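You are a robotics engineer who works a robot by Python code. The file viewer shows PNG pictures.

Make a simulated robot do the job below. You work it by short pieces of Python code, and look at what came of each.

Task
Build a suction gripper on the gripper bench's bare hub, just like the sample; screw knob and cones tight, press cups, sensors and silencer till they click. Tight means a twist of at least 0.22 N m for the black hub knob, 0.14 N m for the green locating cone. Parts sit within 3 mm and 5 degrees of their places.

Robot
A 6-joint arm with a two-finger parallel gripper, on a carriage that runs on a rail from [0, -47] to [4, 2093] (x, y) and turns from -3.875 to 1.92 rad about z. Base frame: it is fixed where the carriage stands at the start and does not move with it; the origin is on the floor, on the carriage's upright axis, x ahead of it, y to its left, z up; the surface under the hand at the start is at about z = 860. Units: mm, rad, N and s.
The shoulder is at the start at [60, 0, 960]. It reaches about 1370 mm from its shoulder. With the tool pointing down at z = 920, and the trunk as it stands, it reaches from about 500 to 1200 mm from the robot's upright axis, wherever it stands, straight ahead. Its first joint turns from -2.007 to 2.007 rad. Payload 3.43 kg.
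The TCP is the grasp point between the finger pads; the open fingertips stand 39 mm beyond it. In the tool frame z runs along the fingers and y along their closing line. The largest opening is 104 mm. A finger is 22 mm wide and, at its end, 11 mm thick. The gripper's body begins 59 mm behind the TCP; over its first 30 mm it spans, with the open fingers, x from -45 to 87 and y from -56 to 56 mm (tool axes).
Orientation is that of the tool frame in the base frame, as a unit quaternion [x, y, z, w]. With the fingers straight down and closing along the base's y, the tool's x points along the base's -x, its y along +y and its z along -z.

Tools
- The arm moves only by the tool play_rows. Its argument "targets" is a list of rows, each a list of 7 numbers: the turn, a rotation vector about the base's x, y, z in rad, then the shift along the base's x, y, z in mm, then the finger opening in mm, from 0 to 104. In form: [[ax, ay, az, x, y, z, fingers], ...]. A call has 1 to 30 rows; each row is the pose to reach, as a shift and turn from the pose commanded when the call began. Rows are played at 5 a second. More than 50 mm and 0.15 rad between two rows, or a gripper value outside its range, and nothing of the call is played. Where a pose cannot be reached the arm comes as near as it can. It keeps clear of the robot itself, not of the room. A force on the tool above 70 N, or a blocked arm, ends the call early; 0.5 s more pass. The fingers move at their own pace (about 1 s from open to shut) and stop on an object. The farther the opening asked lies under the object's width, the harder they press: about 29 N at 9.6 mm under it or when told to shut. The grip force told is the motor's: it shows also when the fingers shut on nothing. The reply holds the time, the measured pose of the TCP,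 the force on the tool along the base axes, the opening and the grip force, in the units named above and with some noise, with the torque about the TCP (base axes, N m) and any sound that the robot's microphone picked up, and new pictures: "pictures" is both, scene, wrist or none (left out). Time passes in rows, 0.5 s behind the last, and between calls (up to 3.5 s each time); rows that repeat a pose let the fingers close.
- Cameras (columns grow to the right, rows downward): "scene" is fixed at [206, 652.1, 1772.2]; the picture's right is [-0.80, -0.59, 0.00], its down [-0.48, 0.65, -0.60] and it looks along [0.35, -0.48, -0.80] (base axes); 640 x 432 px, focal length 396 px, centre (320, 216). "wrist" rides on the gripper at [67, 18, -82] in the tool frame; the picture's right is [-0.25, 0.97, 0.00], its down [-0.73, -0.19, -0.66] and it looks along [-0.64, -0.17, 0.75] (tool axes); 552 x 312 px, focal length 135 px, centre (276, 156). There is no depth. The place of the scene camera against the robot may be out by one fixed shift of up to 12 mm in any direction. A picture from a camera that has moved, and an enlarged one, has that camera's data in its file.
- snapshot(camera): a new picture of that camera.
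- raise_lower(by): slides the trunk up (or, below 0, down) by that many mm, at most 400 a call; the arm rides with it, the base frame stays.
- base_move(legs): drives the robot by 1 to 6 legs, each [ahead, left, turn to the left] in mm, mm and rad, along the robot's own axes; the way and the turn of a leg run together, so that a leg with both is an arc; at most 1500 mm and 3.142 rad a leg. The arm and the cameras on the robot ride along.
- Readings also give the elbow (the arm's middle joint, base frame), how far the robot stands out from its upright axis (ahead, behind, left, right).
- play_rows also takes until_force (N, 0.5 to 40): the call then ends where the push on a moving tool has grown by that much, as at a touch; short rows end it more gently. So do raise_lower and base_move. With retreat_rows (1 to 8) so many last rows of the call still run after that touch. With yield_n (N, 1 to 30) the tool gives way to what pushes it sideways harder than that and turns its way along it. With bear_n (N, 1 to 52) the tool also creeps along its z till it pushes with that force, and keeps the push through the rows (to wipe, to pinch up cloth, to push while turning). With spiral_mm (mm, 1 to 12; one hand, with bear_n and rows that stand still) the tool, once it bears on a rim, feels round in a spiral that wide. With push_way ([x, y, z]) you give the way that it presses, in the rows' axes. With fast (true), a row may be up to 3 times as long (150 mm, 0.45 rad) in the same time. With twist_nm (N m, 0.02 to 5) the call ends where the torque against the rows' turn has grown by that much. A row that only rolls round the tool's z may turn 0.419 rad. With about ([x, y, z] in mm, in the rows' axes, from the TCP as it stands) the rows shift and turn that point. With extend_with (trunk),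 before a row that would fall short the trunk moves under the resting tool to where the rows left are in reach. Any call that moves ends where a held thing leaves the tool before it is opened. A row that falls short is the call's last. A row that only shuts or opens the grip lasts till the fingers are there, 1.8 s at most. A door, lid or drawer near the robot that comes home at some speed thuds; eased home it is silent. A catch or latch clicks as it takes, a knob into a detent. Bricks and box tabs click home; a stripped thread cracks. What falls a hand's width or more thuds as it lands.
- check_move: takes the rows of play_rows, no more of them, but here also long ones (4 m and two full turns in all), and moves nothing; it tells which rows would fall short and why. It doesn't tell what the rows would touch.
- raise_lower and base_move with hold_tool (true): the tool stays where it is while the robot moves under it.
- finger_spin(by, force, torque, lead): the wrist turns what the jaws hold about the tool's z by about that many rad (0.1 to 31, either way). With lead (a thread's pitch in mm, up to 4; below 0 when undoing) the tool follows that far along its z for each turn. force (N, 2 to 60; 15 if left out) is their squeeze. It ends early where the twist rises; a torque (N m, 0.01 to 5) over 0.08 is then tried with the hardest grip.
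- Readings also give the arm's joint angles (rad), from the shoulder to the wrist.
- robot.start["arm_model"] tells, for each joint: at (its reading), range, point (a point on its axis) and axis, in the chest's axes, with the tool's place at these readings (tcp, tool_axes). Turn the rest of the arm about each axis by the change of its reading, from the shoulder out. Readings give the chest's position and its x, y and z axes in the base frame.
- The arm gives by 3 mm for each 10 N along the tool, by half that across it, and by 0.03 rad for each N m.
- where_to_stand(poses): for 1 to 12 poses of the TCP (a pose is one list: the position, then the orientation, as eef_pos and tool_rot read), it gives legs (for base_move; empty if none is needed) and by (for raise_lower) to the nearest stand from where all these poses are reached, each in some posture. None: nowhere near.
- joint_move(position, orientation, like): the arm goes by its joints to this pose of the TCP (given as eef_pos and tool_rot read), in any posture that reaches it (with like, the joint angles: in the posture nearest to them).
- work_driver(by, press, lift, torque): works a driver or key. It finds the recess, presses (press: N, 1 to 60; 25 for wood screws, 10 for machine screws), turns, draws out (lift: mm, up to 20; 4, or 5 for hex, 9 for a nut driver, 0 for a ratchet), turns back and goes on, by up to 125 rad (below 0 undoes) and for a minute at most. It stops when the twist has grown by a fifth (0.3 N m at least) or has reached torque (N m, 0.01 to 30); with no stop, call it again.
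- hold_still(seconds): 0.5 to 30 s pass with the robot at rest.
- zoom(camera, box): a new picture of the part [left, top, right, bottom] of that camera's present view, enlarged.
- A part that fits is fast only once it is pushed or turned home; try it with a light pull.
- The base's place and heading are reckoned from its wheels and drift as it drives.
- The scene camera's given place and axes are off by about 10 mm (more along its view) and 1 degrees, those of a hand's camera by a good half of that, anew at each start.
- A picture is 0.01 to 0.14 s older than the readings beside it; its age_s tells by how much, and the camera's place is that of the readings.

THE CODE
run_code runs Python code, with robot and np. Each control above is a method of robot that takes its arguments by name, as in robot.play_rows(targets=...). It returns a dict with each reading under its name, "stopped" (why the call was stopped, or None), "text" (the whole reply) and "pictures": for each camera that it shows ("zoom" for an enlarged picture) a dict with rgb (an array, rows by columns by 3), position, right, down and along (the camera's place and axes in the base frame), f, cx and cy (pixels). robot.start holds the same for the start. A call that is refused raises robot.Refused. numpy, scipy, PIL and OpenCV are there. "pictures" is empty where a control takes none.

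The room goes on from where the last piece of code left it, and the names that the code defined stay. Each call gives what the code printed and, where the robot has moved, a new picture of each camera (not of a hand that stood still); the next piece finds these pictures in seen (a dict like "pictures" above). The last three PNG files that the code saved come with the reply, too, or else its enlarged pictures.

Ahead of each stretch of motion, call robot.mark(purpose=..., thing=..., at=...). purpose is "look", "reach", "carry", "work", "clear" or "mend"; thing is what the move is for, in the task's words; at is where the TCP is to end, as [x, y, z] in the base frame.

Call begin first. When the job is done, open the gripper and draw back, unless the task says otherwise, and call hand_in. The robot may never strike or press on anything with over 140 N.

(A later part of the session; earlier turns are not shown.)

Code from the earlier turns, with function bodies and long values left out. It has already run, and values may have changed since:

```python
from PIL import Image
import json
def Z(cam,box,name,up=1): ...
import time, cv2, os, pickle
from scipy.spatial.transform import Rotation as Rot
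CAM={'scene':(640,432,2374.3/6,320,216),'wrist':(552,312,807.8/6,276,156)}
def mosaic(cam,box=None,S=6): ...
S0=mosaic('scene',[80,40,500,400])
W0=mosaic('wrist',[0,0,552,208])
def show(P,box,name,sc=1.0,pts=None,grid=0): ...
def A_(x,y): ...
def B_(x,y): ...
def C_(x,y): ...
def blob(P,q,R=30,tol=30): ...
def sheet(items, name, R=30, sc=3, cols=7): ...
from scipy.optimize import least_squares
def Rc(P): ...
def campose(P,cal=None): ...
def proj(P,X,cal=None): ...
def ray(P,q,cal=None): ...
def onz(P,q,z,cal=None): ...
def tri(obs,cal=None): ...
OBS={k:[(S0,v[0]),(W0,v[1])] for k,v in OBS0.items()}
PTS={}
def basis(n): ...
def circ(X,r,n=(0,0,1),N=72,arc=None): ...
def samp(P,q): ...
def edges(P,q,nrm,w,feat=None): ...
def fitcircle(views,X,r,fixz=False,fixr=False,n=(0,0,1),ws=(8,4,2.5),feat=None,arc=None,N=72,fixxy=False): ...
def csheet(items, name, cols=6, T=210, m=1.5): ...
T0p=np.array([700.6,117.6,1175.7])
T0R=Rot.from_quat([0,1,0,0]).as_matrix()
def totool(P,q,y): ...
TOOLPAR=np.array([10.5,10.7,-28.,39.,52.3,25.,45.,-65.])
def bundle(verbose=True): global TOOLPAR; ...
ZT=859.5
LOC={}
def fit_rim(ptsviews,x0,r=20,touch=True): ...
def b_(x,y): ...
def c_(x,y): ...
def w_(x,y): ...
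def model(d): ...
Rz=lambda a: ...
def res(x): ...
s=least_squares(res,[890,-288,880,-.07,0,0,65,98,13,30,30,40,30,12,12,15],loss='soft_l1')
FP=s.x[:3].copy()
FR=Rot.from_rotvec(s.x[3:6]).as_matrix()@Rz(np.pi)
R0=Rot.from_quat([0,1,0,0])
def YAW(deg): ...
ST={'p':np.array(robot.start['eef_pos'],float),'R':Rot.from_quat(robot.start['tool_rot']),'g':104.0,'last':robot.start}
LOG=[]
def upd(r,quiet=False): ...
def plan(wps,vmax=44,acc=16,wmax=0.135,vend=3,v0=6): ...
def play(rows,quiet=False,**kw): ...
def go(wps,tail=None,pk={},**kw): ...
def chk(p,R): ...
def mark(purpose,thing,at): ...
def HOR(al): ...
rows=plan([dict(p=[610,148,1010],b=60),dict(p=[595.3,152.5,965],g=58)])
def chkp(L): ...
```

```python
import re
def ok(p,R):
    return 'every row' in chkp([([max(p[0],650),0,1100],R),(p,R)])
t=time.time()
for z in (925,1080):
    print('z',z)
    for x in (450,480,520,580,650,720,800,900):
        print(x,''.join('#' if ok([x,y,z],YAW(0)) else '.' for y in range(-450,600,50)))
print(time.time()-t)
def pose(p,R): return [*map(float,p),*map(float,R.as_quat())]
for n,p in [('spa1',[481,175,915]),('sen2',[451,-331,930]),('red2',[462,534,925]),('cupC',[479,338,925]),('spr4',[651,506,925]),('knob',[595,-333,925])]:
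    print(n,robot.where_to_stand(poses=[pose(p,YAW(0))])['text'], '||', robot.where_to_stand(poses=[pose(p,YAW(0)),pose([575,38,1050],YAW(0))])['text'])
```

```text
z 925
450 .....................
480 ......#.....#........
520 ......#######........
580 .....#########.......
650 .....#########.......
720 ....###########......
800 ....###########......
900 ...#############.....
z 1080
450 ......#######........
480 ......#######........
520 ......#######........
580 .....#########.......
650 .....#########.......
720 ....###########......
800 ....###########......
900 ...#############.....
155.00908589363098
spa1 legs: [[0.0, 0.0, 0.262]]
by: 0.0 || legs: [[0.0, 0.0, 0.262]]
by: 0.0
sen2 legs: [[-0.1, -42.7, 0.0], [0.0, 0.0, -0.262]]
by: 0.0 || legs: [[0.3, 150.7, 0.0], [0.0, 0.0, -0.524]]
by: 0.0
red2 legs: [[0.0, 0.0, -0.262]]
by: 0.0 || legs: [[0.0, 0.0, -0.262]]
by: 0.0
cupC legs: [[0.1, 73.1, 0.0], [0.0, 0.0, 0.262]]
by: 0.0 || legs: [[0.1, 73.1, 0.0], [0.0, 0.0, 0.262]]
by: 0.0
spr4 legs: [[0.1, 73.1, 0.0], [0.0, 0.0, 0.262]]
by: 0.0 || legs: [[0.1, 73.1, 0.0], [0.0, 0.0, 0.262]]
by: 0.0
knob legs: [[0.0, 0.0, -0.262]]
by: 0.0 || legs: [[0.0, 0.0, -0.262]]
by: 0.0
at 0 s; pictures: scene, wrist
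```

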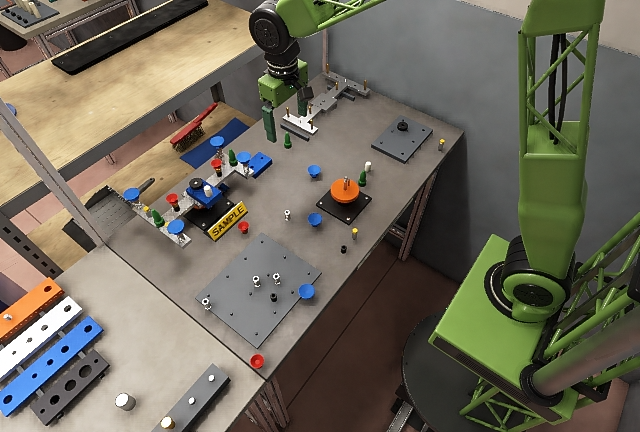

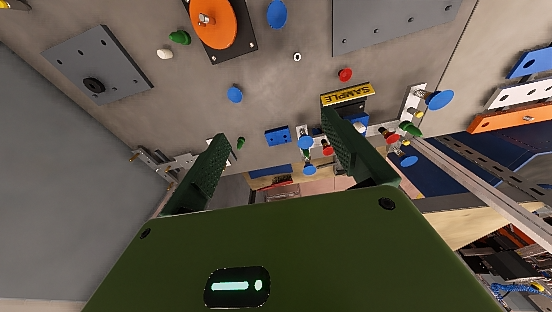

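```python
mark('reach','blue cup standing where the frame will go',[595.3,152.5,925])
r=go([dict(p=[603,150,1030],b=60,g=62),dict(p=[595.3,152.5,965],g=58)])
def wm(box=None,fresh=True):
    P=mosaic('wrist',box); P['tp']=ST['p'].copy();P['tR']=ST['R'].as_matrix(); return P
W1=wm([0,0,552,260])
show(W1,[0,0,1700,1400],'a',0.75,grid=200)
show(W1,[1500,0,3312,1400],'b',0.75,grid=200)
print(W1['position'],W1['tR'].T@(W1['position']-W1['tp']))
```

```text
t 2.3 p [593.8 153.3 965.5] rot [-0.11, -0.11, 0.0] F [-0.6, 0.4, 0.6] T [0.0, -0.01, -0.02] gap 58.3 gf 0.1 | stopped: None {"joints allow a turn about the tool's z of": [2.618, -3.316]}
    joints allow a turn about the tool's z of: [2.618, -3.316]
[ 525.7  171.2 1046.2] [ 67.9  17.7 -80.9]
at 2 s; pictures: scene, wrist, a.png, b.png
```

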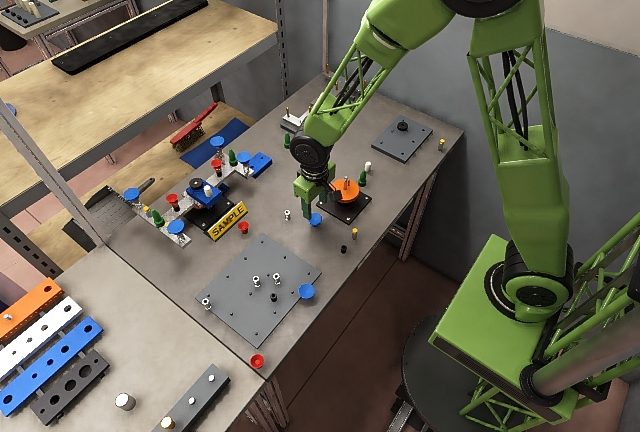

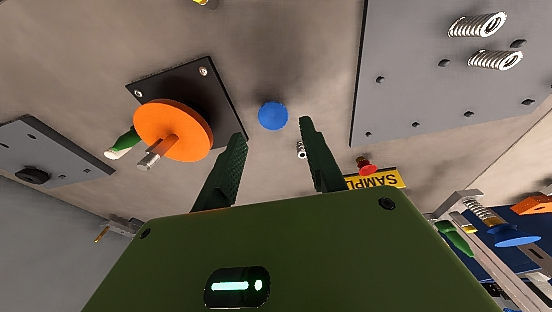

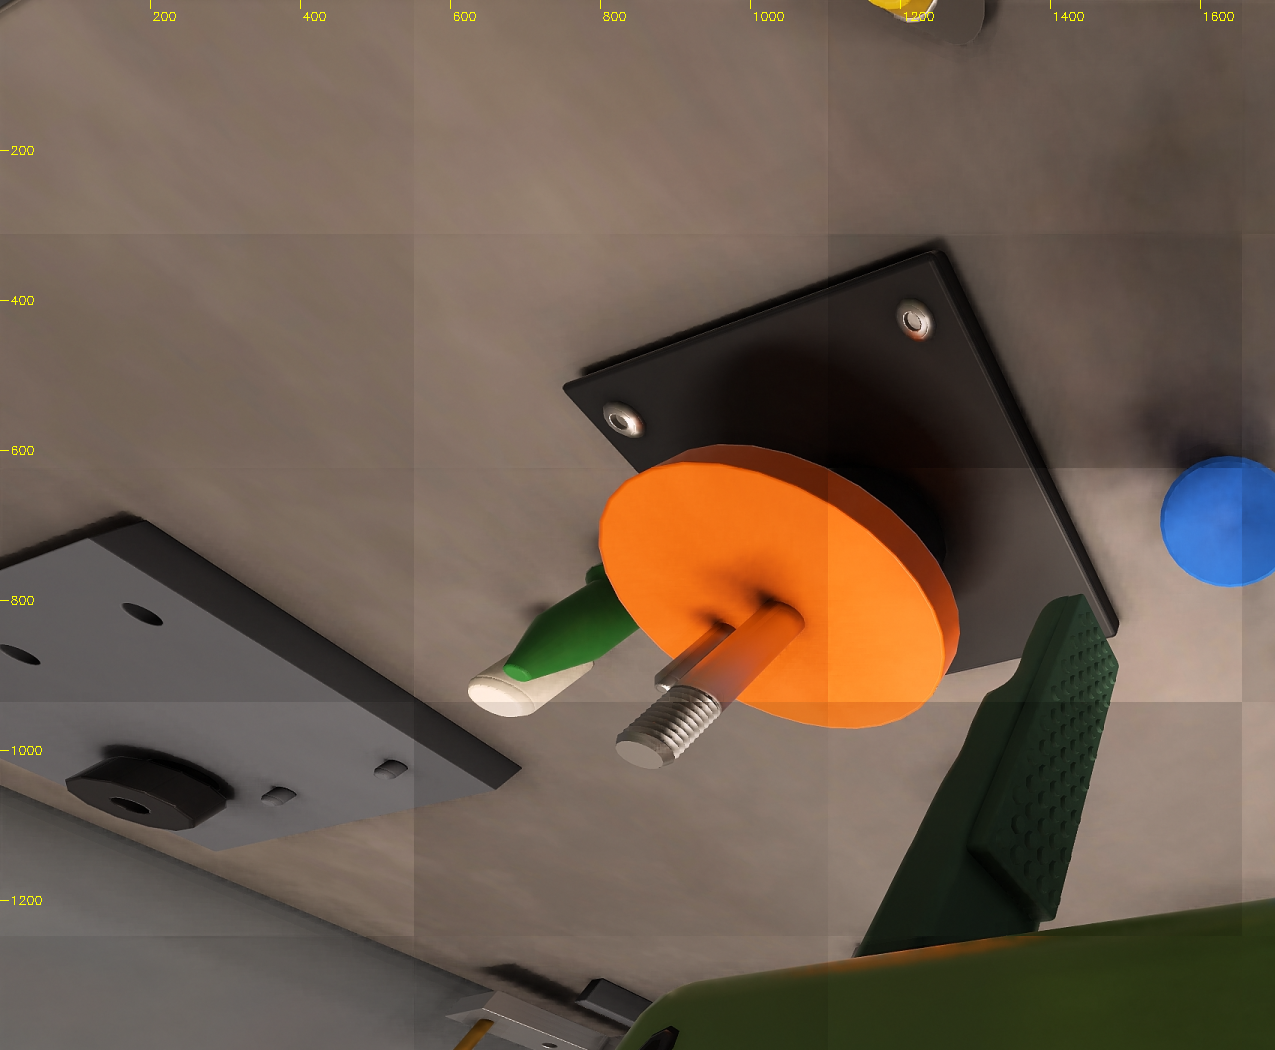

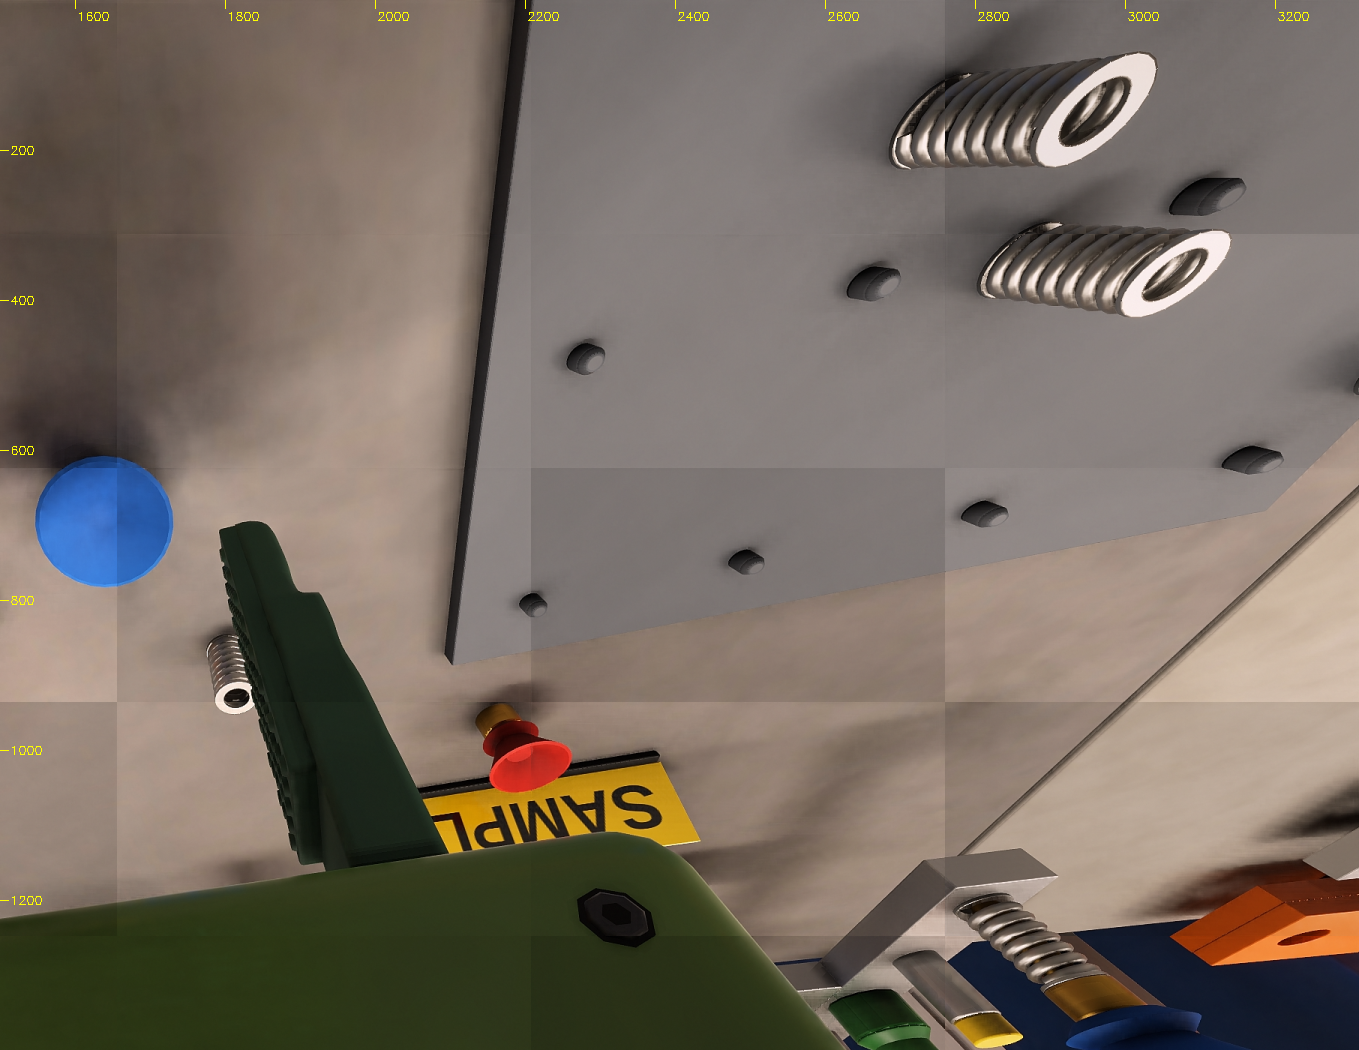

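```python
for i in range(5):
    r=robot.snapshot(camera='wrist'); p=r['pictures']['wrist']
    print([k for k in r if k not in('pictures','text')] if i==0 else '',r.get('eef_pos'),r.get('tool_rot'),p['position'],np.round(p['right'],4).tolist())
def addcirc(P,k,r,ws=(10,4,2.5),X=None,sig=None,n=(0,0,1),**kw):
    X=PTS[k] if X is None else X
    Y,rr,e=fitcircle([P],X,r,fixz=True,ws=ws,n=n,**kw)
    OBS.setdefault(k,[]); OBS[k]=[o for o in OBS[k] if o[0] is not P]+[(P,proj(P,Y))]
    if k not in PTS: PTS[k]=np.array(X,float)
    print(k,'shift',Y-X,'r',round(rr,2),'e',round(e,2))
    return (k,P,[circ(Y,rr,n)])
RAD={'cupA':20,'cupB':20,'cupC':20,'red1':15,'red2':15,'hub':40,'stud':4.0,'spr1':7.6,'spr2':7.6,'spr3':7.6,'spr4':7.6,'th1':4.7,'th2':4.7,'th3':4.7,'knob':5.4,'sen1':6.5,'sen2':6.5}
for k in ['spr2','spr3','spr4','cupC','red2','sen1','sen2']:
    PTS[k]=LOC[k].copy(); OBS[k]=[(S0,proj(S0,LOC[k]))]
items=[addcirc(W1,k,RAD[k]) for k in ['cupB','red1','hub','stud','spr2','spr3','th3','th2']]
csheet(items,'a',cols=4,T=300)
```

```text
['stopped', 'taken'] None None [ 525.7  171.2 1046.2] [0.2554, 0.9668, -0.0025]
 None None [ 525.7  171.2 1046.2] [0.2554, 0.9668, -0.0025]
 None None [ 525.7  171.2 1046.2] [0.2554, 0.9668, -0.0025]
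 None None [ 525.7  171.2 1046.2] [0.2554, 0.9668, -0.0025]
 None None [ 525.7  171.2 1046.2] [0.2554, 0.9668, -0.0025]
cupB shift [-0.2  1.4  0. ] r 19.85 e 0.22
red1 shift [-0.2  1.3  0. ] r 14.96 e 0.13
hub shift [-0.1  1.5  0. ] r 39.83 e 0.2
stud shift [-0.3  1.9  0. ] r 3.93 e 0.12
spr2 shift [-0.2  1.3  0. ] r 7.6 e 0.26
spr3 shift [-0.2  1.4  0. ] r 7.64 e 0.27
th3 shift [0.  2.3 0. ] r 4.67 e 0.21
th2 shift [0.1 2.5 0. ] r 4.69 e 0.27
at 2 s; pictures: a.png
```

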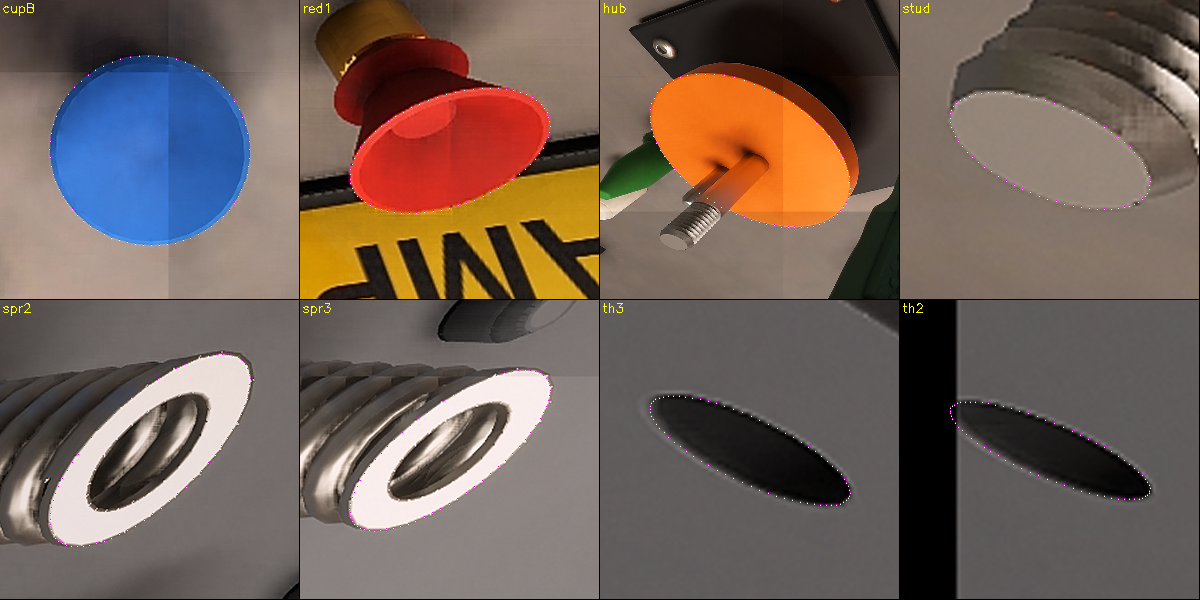

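```python
MR=T0R.T@Rc(W0); Mp=T0R.T@(np.array(W0['position'])-T0p)
def toolpose(P):
    R=Rc(P)@MR.T; return np.array(P['position'])-R@Mp,R
DIFF=[]
_upd=upd
def upd(r,quiet=False):
    _upd(r,quiet)
    P=robot.snapshot(camera='wrist')['pictures']['wrist']; p,R=toolpose(P)
    DIFF.append(np.r_[R.T@(ST['p']-p),1000*(Rot.from_matrix(R).inv()*ST['R']).as_rotvec()])
    ST['p']=p;ST['R']=Rot.from_matrix(R)
    if not quiet: print('    cam-derived p',p,'rot',np.round(np.degrees((ST['R']*R0.inv()).as_rotvec()),2).tolist())
    return r
def wm(box=None):
    P=mosaic('wrist',box); P['tp'],P['tR']=toolpose(P); return P
W1['tp'],W1['tR']=toolpose(W1); ST['p']=W1['tp'].copy(); ST['R']=Rot.from_matrix(W1['tR']); print(ST['p'])
def TV(P):
    """the same picture with the tool frame as its world"""
    return dict(rgb=P['rgb'],position=Mp.copy(),right=MR[:,0],down=MR[:,1],along=MR[:,2],f=P['f'],cx=P['cx'],cy=P['cy'],cam='wrist')
def ony(P,q,y):
    o,d=ray(P,q); return o+d*(y-o[1])/d[1]
def onx(P,q,x):
    o,d=ray(P,q); return o+d*(x-o[0])/d[0]
bundle(['hub','cupB','stud','pin','spr1','cone2','sil','spr2','red2'])
print(W0['dpose'],W1['dpose'])
im1=show(W1,[1340,740,1540,940],None,3,grid=20);im2=show(W1,[1740,660,1940,860],None,3,grid=20)
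Image.fromarray(np.hstack([im1,im2])).save('a.png')
for q,y in [((1444,793),-29.8),((1492,887),-29.8),((1792,708),29.8)]: print(ony(TV(W1),q,y),onx(TV(W1),q,10.6 if q[1]<800 else -10.6))
```

```text
[593.2 153.6 964.6]
cost 11.6 scene [ 1.2 13.  -8. ] [0.14, -0.21, -0.34] wrist [5.39, 2.22, -9.65] [0.28, -0.18, 0.19] sd [0.3 0.5 0.7] [0.09, 0.11, 0.09]
stud [575.3  38.6 971.2] sd [0.5 0.5 0.8] res [0.2, 0.1, 0.1]
pin [575.6  20.7 944.7] sd [0.5 0.6 1. ] res [0.1, 0.1]
cone2 [573.3 -55.3 916.8] sd [0.7 0.7 1.1] res [0.1, 0.0]
sil [ 586.9 -105.7  899.6] sd [0.8 0.8 1.2] res [0.0, 0.0]
spr1 [670.8 181.5 888.9] sd [0.5 0.5 1. ] res [0.3, 0.2]
cupB [595.2 153.3 889.4] sd [0.5 0.4 0.9] res [0.0, 0.0, 0.1]
hub [575.4  38.7 921.2] sd [0.5 0.5 0.9] res [0.2, 0.1, 0.0]
spr2 [561.2 355.3 896.8] sd [0.7 0.6 0.9] res [0.0, 0.0]
[-0.   0.4 -0.   0.   0.  -0. ] [ 0.  -0.5  0.  -0.  -0.  -0. ]
[ 10.8 -29.8  29.9] [ 10.6 -30.   30.3]
[-10.3 -29.8  30.2] [-10.6 -30.   30.7]
[12.1 29.8 27.1] [10.6 30.  30.2]
at 2 s; pictures: a.png
```

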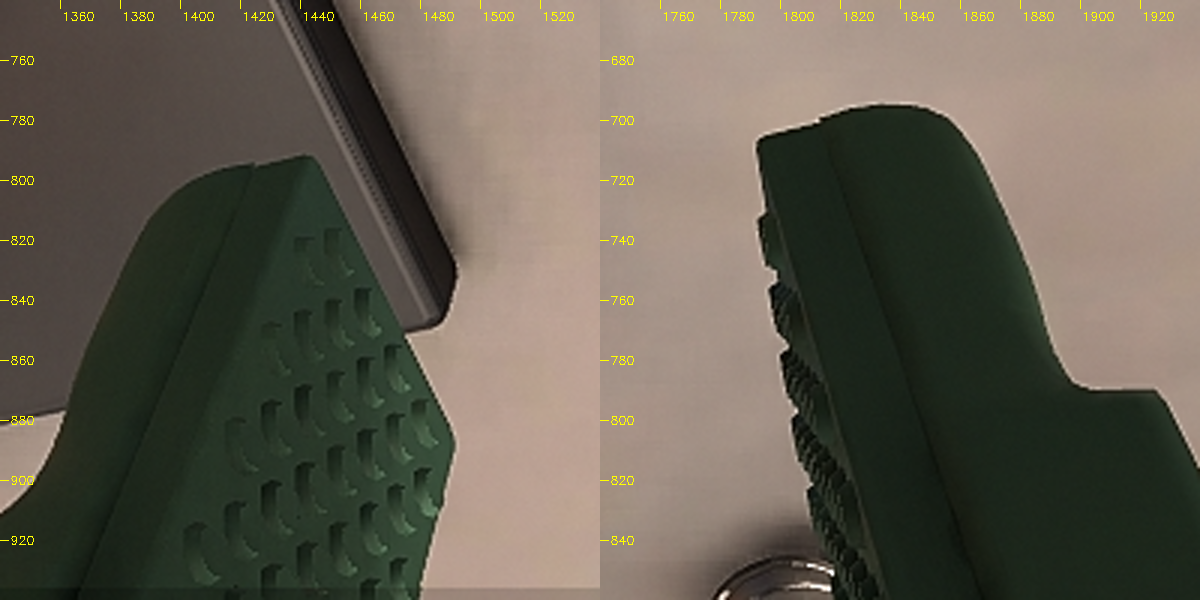

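```python
mark('reach','blue cup standing where the frame will go',[595.1,153.9,903])
r=go([dict(p=[595.1,153.9,925],R=YAW(0),g=52,b=15),dict(p=[595.1,153.9,903],g=52,v=20)],tail=[34])
W2=wm([184,104,368,208])
show(W2,[1300,700,2000,1200],'a',1.8,grid=50)
```

```text
t 4.2 p [595.4 152.8 901.9] rot [0.0, 0.11, 0.11] F [-0.1, 0.1, 0.3] T [-0.04, 0.0, -0.02] gap 34.6 gf 0.0 | stopped: None {"joints allow a turn about the tool's z of": [2.618, -3.316]}
    joints allow a turn about the tool's z of: [2.618, -3.316]
    cam-derived p [596.  151.4 902.6] rot [-0.13, -0.01, 0.08]
at 4 s; pictures: scene, wrist, a.png
```

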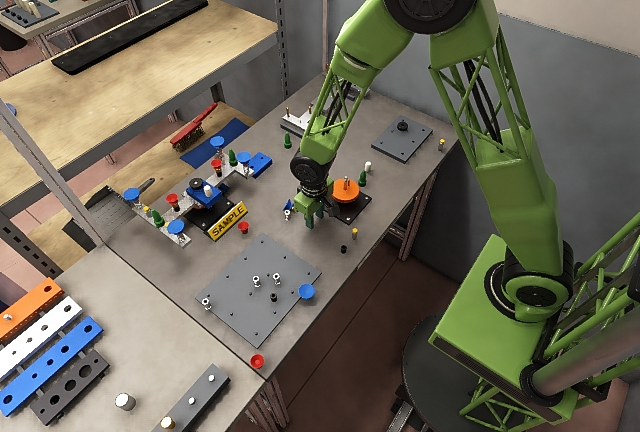

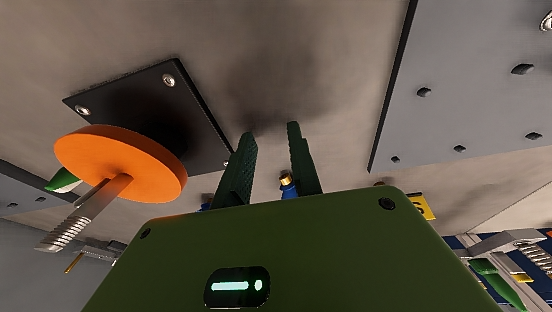

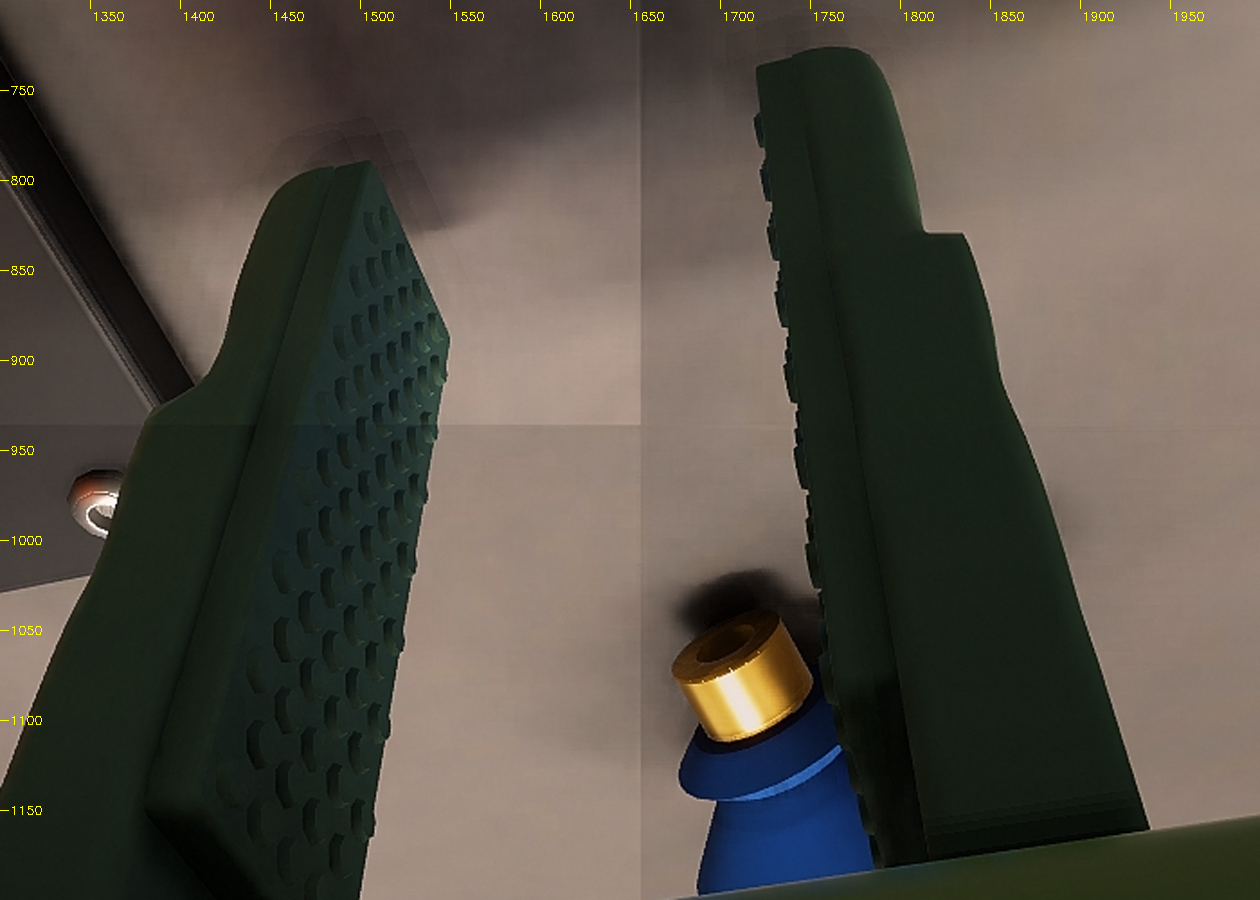

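```python
print(LOG[-1]['text'])
S1=mosaic('scene',[250,130,400,274])
show(S1,[1560,1000,2200,1450],'a',2,grid=50)
for q,y in [((1300+370/1.8,700+160/1.8),-18),((1300+450/1.8,700+338/1.8),-18),((1300+756/1.8,700+66/1.8),18)]: print(ony(TV(W2),q,y),onx(TV(W2),q,10.6 if q[1]<800 else -10.6))
```

```text
time_s: 4.2
eef_pos: [595.4, 152.8, 901.9]
tool_rot: [-0.001, 1.0, 0.0, -0.001]
contact_force: [-0.1, 0.1, 0.3]
torque: [-0.04, 0.0, -0.02]
finger_gap: 34.6
grasp_force: 0.0
joint angles: [-0.278, 0.504, 0.0, 2.33, 0.0, 0.309, 0.276]
elbow: [417.5, 100.0, 1539.9]
joints allow a turn about the tool's z of: [2.618, -3.316]
trunk travel left (down, up): [-575.0, 415.0]
robot x, y, heading: [0.4, 2.1, -0.0]
stands out: [662.0, 260.0, 2324.0, 277.0]
chest position: [1.0, 0.6, 959.9]
chest axes: [[1.0, 0.0, 0.0], [0.0, 1.0, 0.0], [0.0, 0.0, 1.0]]
[ 10.8 -18.   26.2] [ 10.6 -18.1  26.5]
[-10.6 -18.   26.4] [-10.6 -18.   26.4]
[ 9.8 18.  28. ] [10.6 18.1 26.5]
at 4 s; pictures: a.png
```

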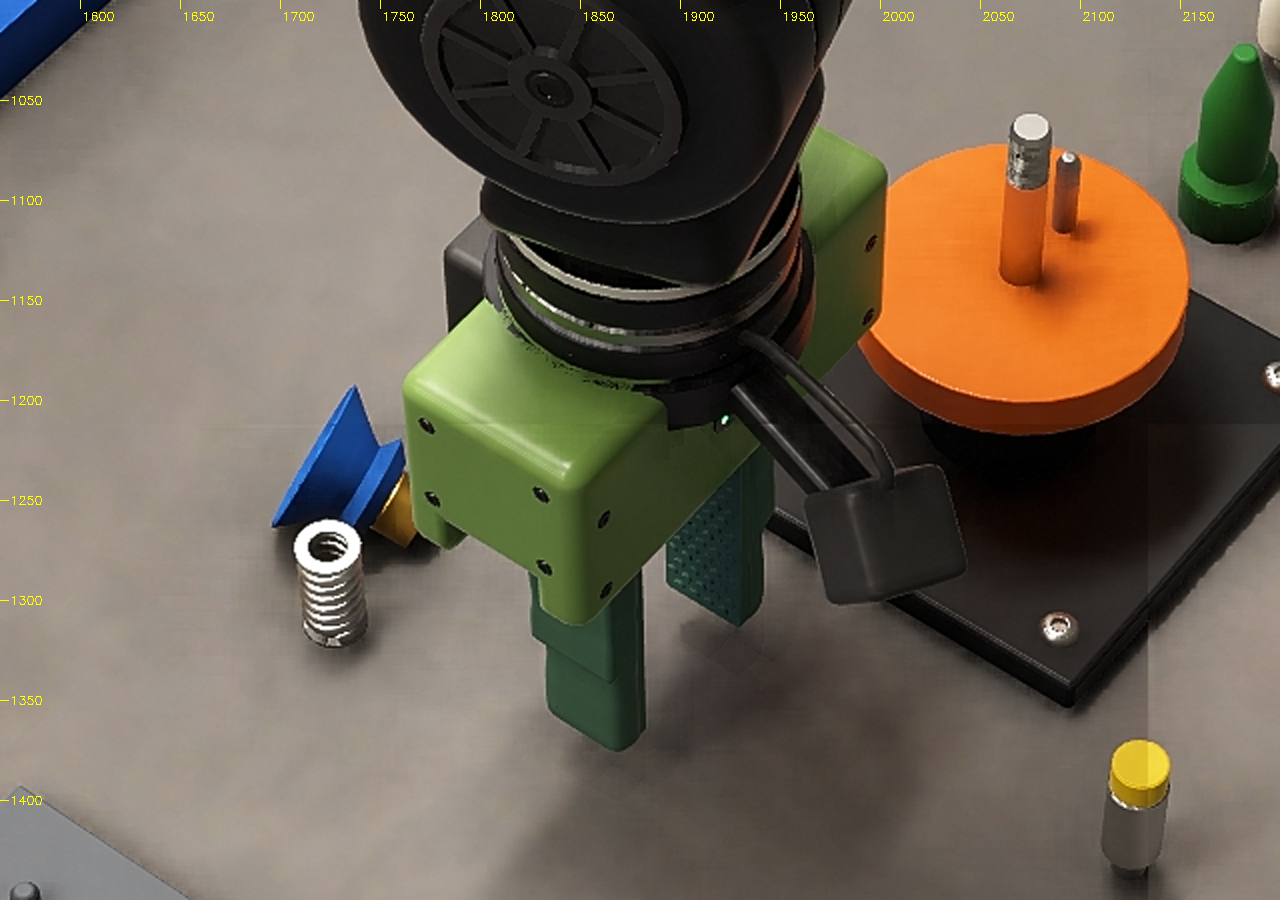

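```python
W2=wm([0,52,552,260])
items=[addcirc(W2,k,RAD[k],ws=(14,5,2.5)) for k in ['hub','stud']]
show(W2,[200,300,1500,1560],'a',0.9,grid=100)
show(W2,[2100,300,3312,1400],'b',0.9,grid=100)
# hand as the scene camera sees it
def d_(x,y): return (1560+x/2,1000+y/2)
tp=TOOLPAR
for loc,q in [([tp[5],tp[6],tp[7]],d_(606,590)),([tp[5],-tp[6],tp[7]],d_(868,316)),([10.6,-18,26.4],d_(740,627)),([-10.6,-18,26.4],d_(667,588))]:
    X=W2['tp']+W2['tR']@np.array(loc); print(X,onz(S1,q,X[2])-X)
pv=[(S1,[d_(355,385),d_(272,527),d_(308,453)]),(W2,[])]
print(onz(S1,d_(355,385),878),onz(S1,d_(272,527),878))
print(np.array(plan([dict(p=ST['p']+[0,0,-40],g=52,b=15),dict(p=ST['p']+[0,0,-62],g=52,v=20)]))[:,5])
```

```text
hub shift [ 0.4 -3.4  0. ] r 40.61 e 0.36
stud shift [-1.5  0.9  0. ] r 6.44 e 0.11
[571.9 198.7 970.9] [0.6 1.2 0. ]
[572.1 104.4 971.1] [0.2 1.6 0. ]
[585.5 133.3 876.3] [0.  1.4 0. ]
[606.7 133.4 876.3] [-0.7  2.6 -0. ]
[702.9 133.4 878. ] [691.  178.7 878. ]
[-11.  -33.5 -53.6 -62. ]
at 4 s; pictures: a.png, b.png
```

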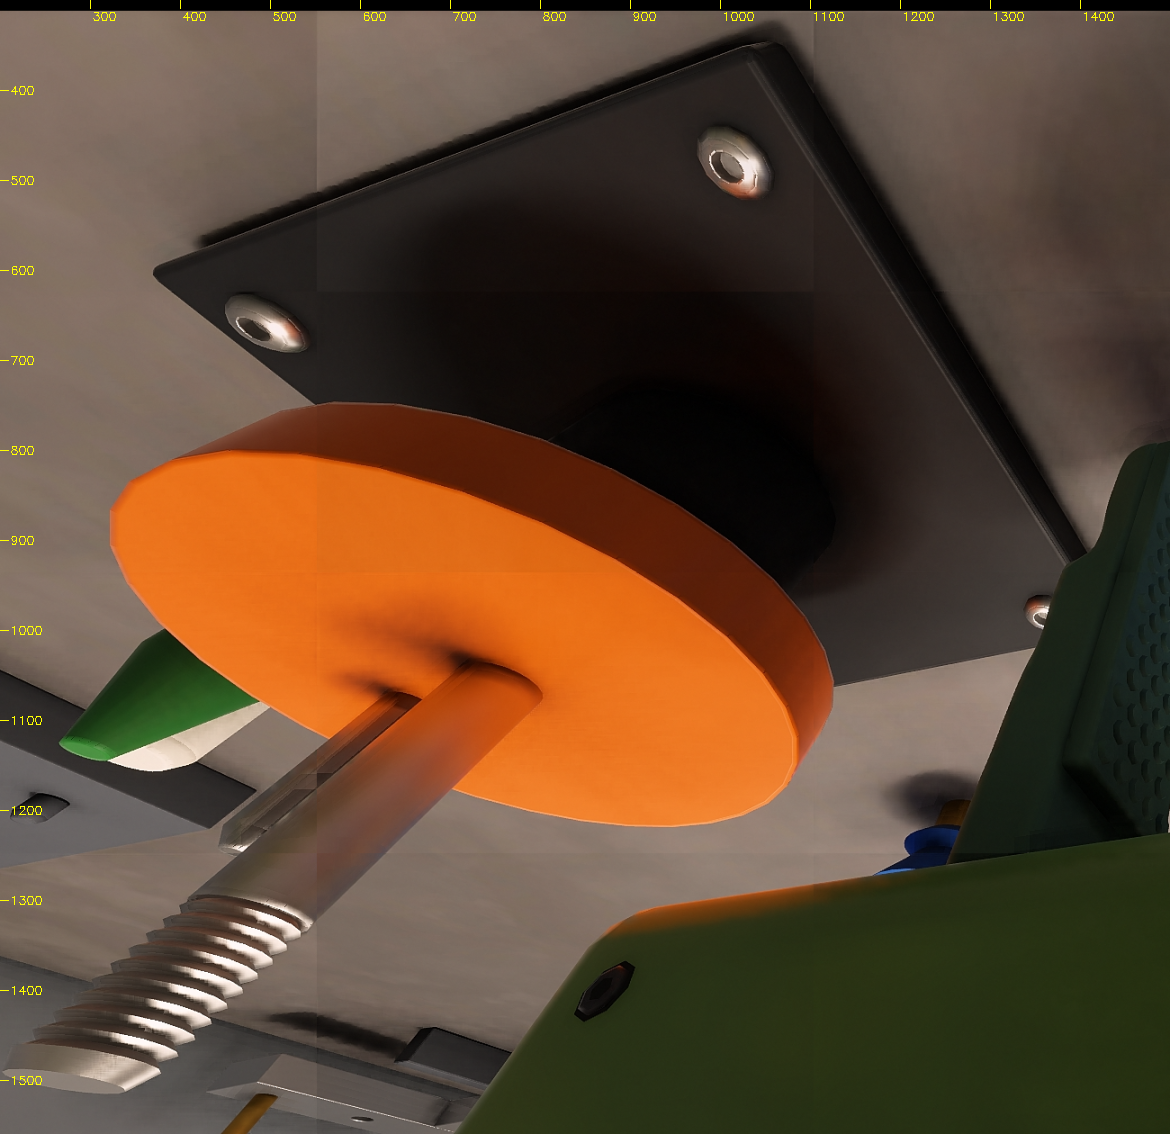

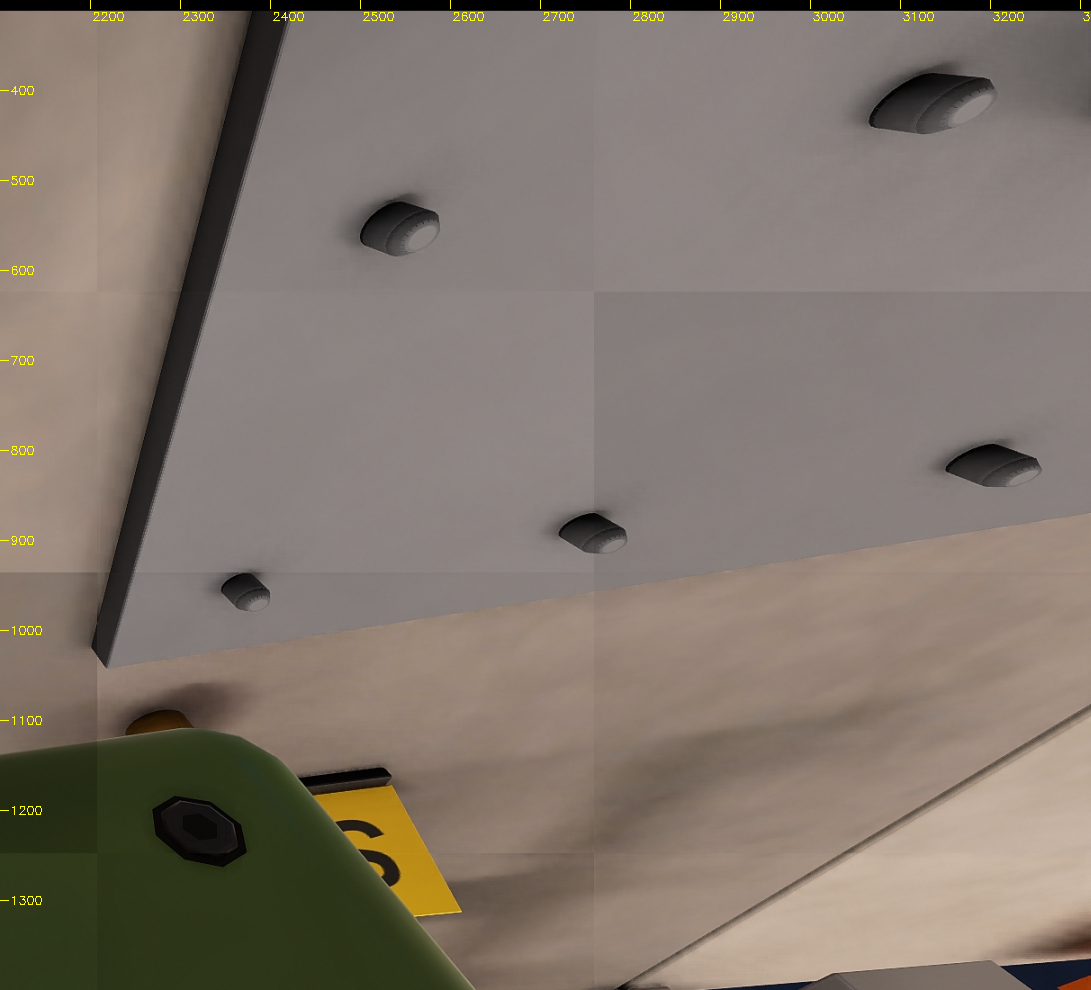

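```python
ST['p']=np.array([596.0,152.7,902.4]);ST['R']=YAW(0);ST['var']=0.3**2
def upd(r,quiet=False,pred=None):
    ST['last']=r; LOG.append({k:v for k,v in r.items() if k!='pictures'})
    p1=np.array(r['eef_pos'],float);R1=Rot.from_quat(r['tool_rot'])
    P=robot.snapshot(camera='wrist')['pictures']['wrist']; p2,R2=toolpose(P); R2=Rot.from_matrix(R2)
    DIFF.append(np.r_[R2.inv().apply(p1-p2),1000*(R2.inv()*R1).as_rotvec()])
    pm=(p1+p2)/2; Rm=Rot.from_rotvec((R1*R2.inv()).as_rotvec()*0.4)*R2; vm=0.4**2
    inn=None
    if pred is not None:
        pp,Rp,d=pred; inn=pm-pp
        if np.abs(inn).max()<3:
            vp=ST['var']+(0.15+0.003*d)**2; K=vp/(vp+vm); ST['var']=(1-K)*vp
            pm=pp+K*inn; Rm=Rot.from_rotvec((Rm*Rp.inv()).as_rotvec()*0.3)*Rp
        else: ST['var']=vm
    else: ST['var']=vm
    ST['p']=pm;ST['R']=Rm
    if not quiet:
        e=np.degrees((Rm*R0.inv()).as_rotvec())
        skip=('eef_pos','tool_rot','contact_force','torque','finger_gap','grasp_force','joint angles','elbow','trunk travel left (down, up)','robot x, y, heading','stands out','chest position','chest axes','time_s','text','pictures','stopped',"joints allow a turn about the tool's z of")
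        print('t',r.get('time_s'),'p',pm,'rot',np.round(e,2).tolist(),'inn',inn,'F',r['contact_force'],'T',r['torque'],'gap',r['finger_gap'],'gf',r['grasp_force'],'| stopped:',r['stopped'])
        ex=[l for l in r['text'].split('\n') if l.strip() and l.split(':')[0] not in skip]
        if ex: print('   ',' / '.join(ex))
    return r
def play(rows,quiet=False,**kw):
    assert len(rows)<=30,len(rows)
    r=robot.play_rows(targets=rows,**kw); ST['g']=rows[-1][6]
    free=r['stopped'] is None and not any(k in kw for k in('bear_n','yield_n','about'))
    l=np.array(rows[-1])
    return upd(r,quiet,(ST['p']+l[3:6],Rot.from_rotvec(l[:3])*ST['R'],np.linalg.norm(l[3:6])+100*np.linalg.norm(l[:3])) if free else None)
def qgrip(rows):
    """the opening changes in steps of 4 mm or more"""
    g=ST['g'];G=[r[6] for r in rows]
    for i,r in enumerate(rows):
        j=i
        while j+1<len(G) and abs(G[j+1]-G[j])>1e-6 and (G[j+1]-G[j])*(G[i]-g)>0: j+=1
        want=G[i]
        if abs(want-g)>=4 or (j==i and abs(want-g)>1e-6):
            g=G[j] if abs(G[j]-want)<4 else want
        r[6]=float(g)
    return rows
def go(wps,tail=None,pk={},**kw):
    rows=qgrip(plan(wps,**pk))
    for g in (tail or []): rows.append(rows[-1][:6]+[float(rows[-1][6] if g is None else g)])
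    return play(rows,**kw)
def grip(g,**kw): return play([[0,0,0,0,0,0,float(g)]],**kw)
def setpose(P):
    R=ST['R'].as_matrix(); P['tp']=ST['p'].copy();P['tR']=R; M=R@MR
    P['position']=ST['p']+R@Mp;P['right'],P['down'],P['along']=M.T; P.pop('_R',None); return P
def wm(box=None): return setpose(mosaic('wrist',box))
def around(cam,Xs,m=12):
    """mosaic of just the part of the view that holds these points"""
    W,H,f,cx,cy=CAM[cam]
    P=setpose(dict(cam='wrist',f=f,cx=cx,cy=cy)) if cam=='wrist' else {**{k:S0[k] for k in('position','right','down','along')},'cam':'scene','f':f,'cx':cx,'cy':cy}
    q=proj(P,np.atleast_2d(Xs)); lo=np.maximum(q.min(0)-m,0);hi=np.minimum(q.max(0)+m,[W,H])
    tw,th=W//6,H//6; n=np.ceil((hi-lo)/[tw,th]); c=(lo+hi)/2; lo=np.maximum(np.floor(c-n*[tw,th]/2),0); box=[*lo,*(lo+n*[tw,th])]
    P=wm(box) if cam=='wrist' else mosaic('scene',box); P['box']=np.array(box)*6; return P
def tip(g): return float(np.interp(g,[0,34.6,58.3,104],[21.2,26.4,30.3,39.1]))
OBS['stud']=[o for o in OBS['stud'] if o[0] is not W2];OBS['hub']=[o for o in OBS['hub'] if o[0] is not W2]
setpose(W2)
def cupL(X,n): return [circ(X,20,n),circ(X-n*10,11,n),circ(X-n*16,14,n),circ(X-n*21,8,n),circ(X-n*30,8,n)]
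def res(x):
    n=np.array([np.cos(x[3])*np.cos(x[2]),np.cos(x[3])*np.sin(x[2]),np.sin(x[3])]); X=np.array([x[0],x[1],ZT+20*np.cos(x[3])])
    q=proj(S1,circ(X,20,n,1440)); out=[np.linalg.norm(q-p,axis=1).min() for p in [d_(355,385),d_(272,527),d_(308,456)]]
    ax=np.array(d_(355,385))-d_(272,527);ax/=np.linalg.norm(ax)
    out+=[(q@ax).max()-ax@d_(355,385),(q@ax).min()-ax@d_(272,527)]
    out+=list((proj(W2,X-30*n)-[1300+724/1.8,700+645/1.8])/3)
    return out
s=least_squares(res,[697,156,0.25,0.38]);x=s.x;print(x[:2],np.degrees(x[2:]),s.fun)
nB=np.array([np.cos(x[3])*np.cos(x[2]),np.cos(x[3])*np.sin(x[2]),np.sin(x[3])]); XB=np.array([x[0],x[1],ZT+20*np.cos(x[3])])
csheet([('',S1,cupL(XB,nB)),('',W2,cupL(XB,nB))],'a',cols=2,T=600,m=1.3)
```

```text
[696.9 156.3] [13.7 19.9] [ 0.2  0.   0.6  0.9 -0.4  0.9  0.6]
at 4 s; pictures: a.png
```

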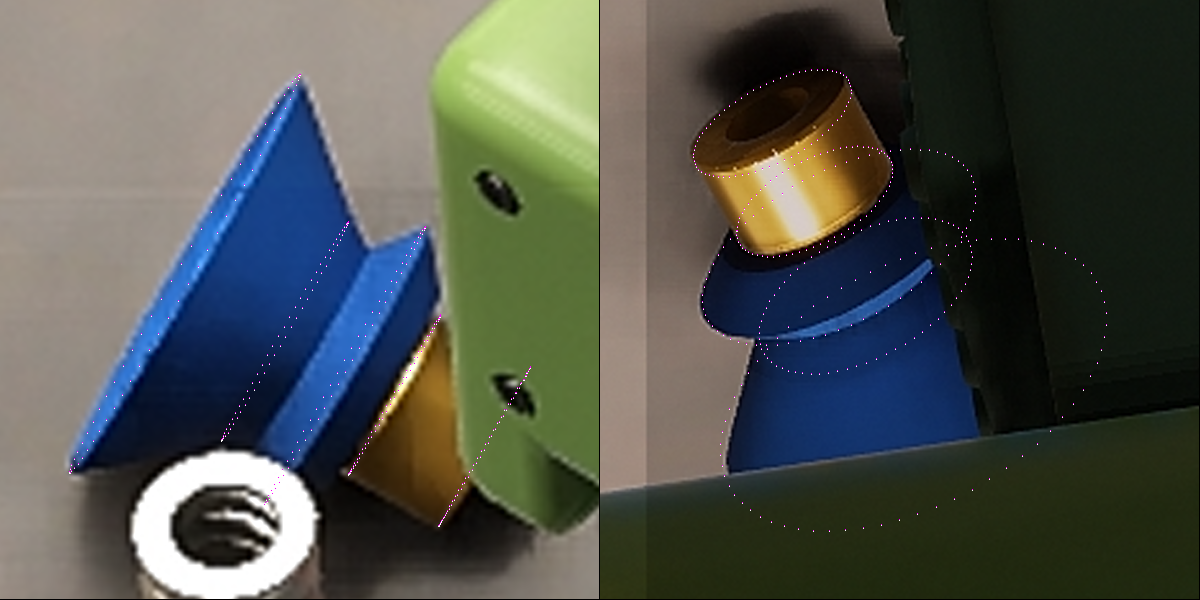

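```python
mark('reach','spring',[670.8,181.5,899])
r=go([dict(p=[598,153.5,945],b=30,g=27),dict(p=[670.8,181.5,950],R=YAW(-53),b=20),dict(p=[670.8,181.5,932],v=20)])
W3=around('wrist',[[670.8,181.5,889],XB,XB-30*nB],m=20)
X,rr,e=fitcircle([W3],PTS['spr1'],7.6,fixz=True,ws=(12,5,2.5)); print(X,rr,e)
def fingerL(p,R,g):
    L=[];z=tip(g)
    for s in(-1,1):
        c=np.array([[11,s*g/2,z],[-11,s*g/2,z],[-11,s*(g/2+11),z],[11,s*(g/2+11),z],[11,s*g/2,z]])
        L.append(p+R.apply(np.vstack([np.linspace(c[i],c[i+1],15) for i in range(4)])))
    return L
csheet([('',W3,[circ(X,rr),circ(X-[0,0,29.5],rr)]+cupL(XB,nB)+fingerL(np.array([X[0],X[1],899]),YAW(-53),27))],'a',cols=1,T=900,m=1.2)
```

```text
t 6.5 p [670.5 182.1 933.2] rot [-0.01, 0.04, -52.9] inn [-0.3  0.8  1.5] F [0.1, 1.5, 0.4] T [0.0, 0.03, -0.01] gap 27.4 gf 0.0 | stopped: None
[670.6 180.7 888.9] 7.642353948869412 0.19927614834471735
at 7 s; pictures: scene, wrist, a.png
```

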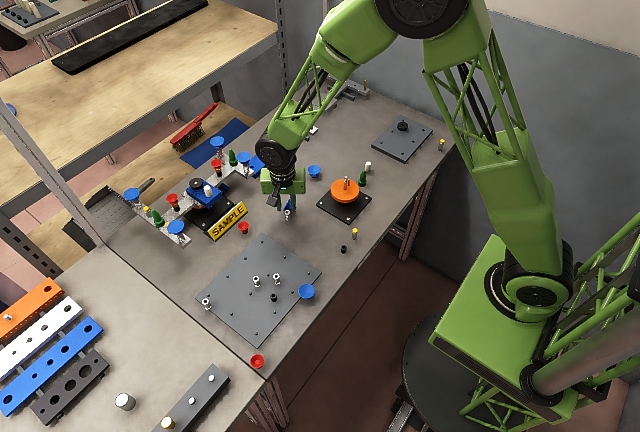

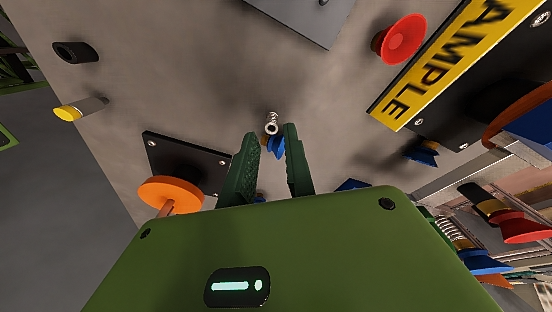

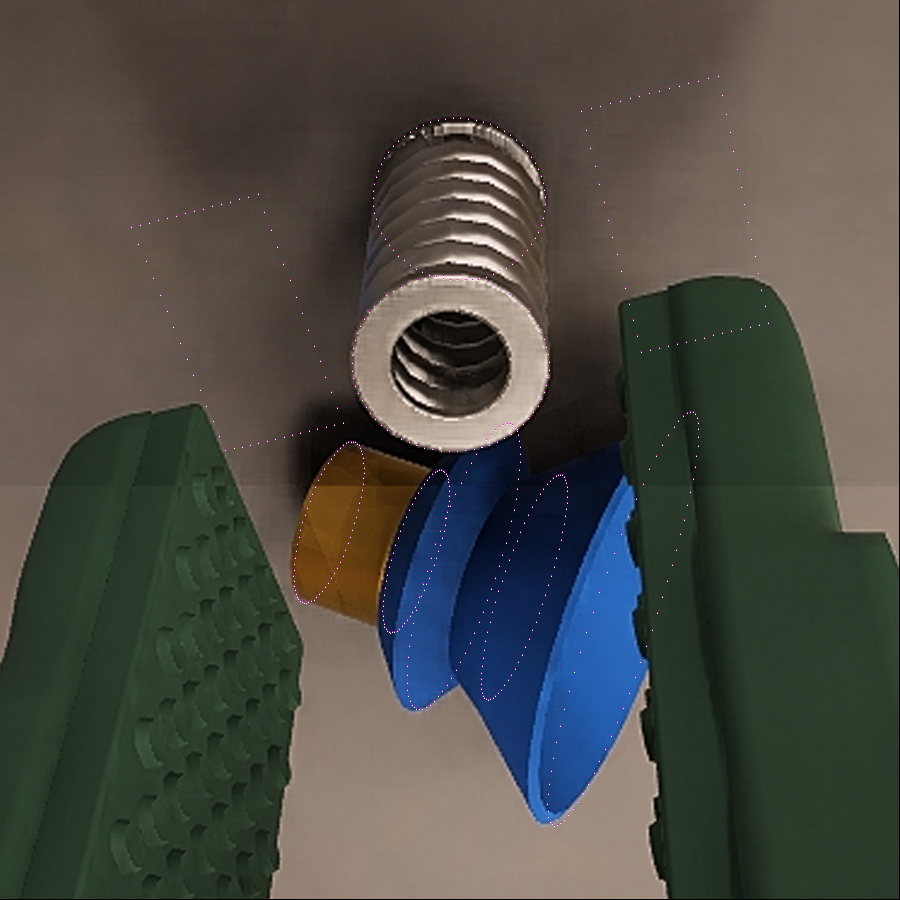

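```python
W3=wm([92,0,552,260])
show(W3,[2250,500,3312,1400],'b',1.1,grid=100)
r=go([dict(p=[670.6,180.8,899],R=YAW(-53),v=20)])
r=grip(10)
W4=around('wrist',[ST['p']-[0,0,10],ST['p']-[0,0,40]],m=20)
X,rr,e=fitcircle([W4],PTS['spr1'],7.6,fixz=True,ws=(12,5,2.5)); print(X,rr,e,'in tool',ST['R'].inv().apply(X-ST['p']))
csheet([('',W4,[circ(X,rr),circ(X-[0,0,29.5],rr)]+fingerL(ST['p'],ST['R'],15))],'a',cols=1,T=700,m=1.4)
```

```text
t 7.5 p [671.9 181.6 898.8] rot [-0.01, 0.04, -53.04] inn [ 2.4  1.5 -0.3] F [-0.4, 0.5, -0.5] T [0.05, 0.0, 0.02] gap 27.4 gf 0.2 | stopped: None
t 8.0 p [672.3 181.8 898.8] rot [-0.01, 0.07, -53.06] inn [ 1.1  0.6 -0.1] F [0.1, -0.6, -0.5] T [-0.01, -0.02, 0.03] gap 15.1 gf 12.3 | stopped: None
    mean force: [0.3, 0.17, -0.16]
[671.7 182.7 888.9] 7.696683096311481 0.07087093178890523 in tool [1.1 0.1 9.8]
at 8 s; pictures: scene, wrist, b.png, a.png
```

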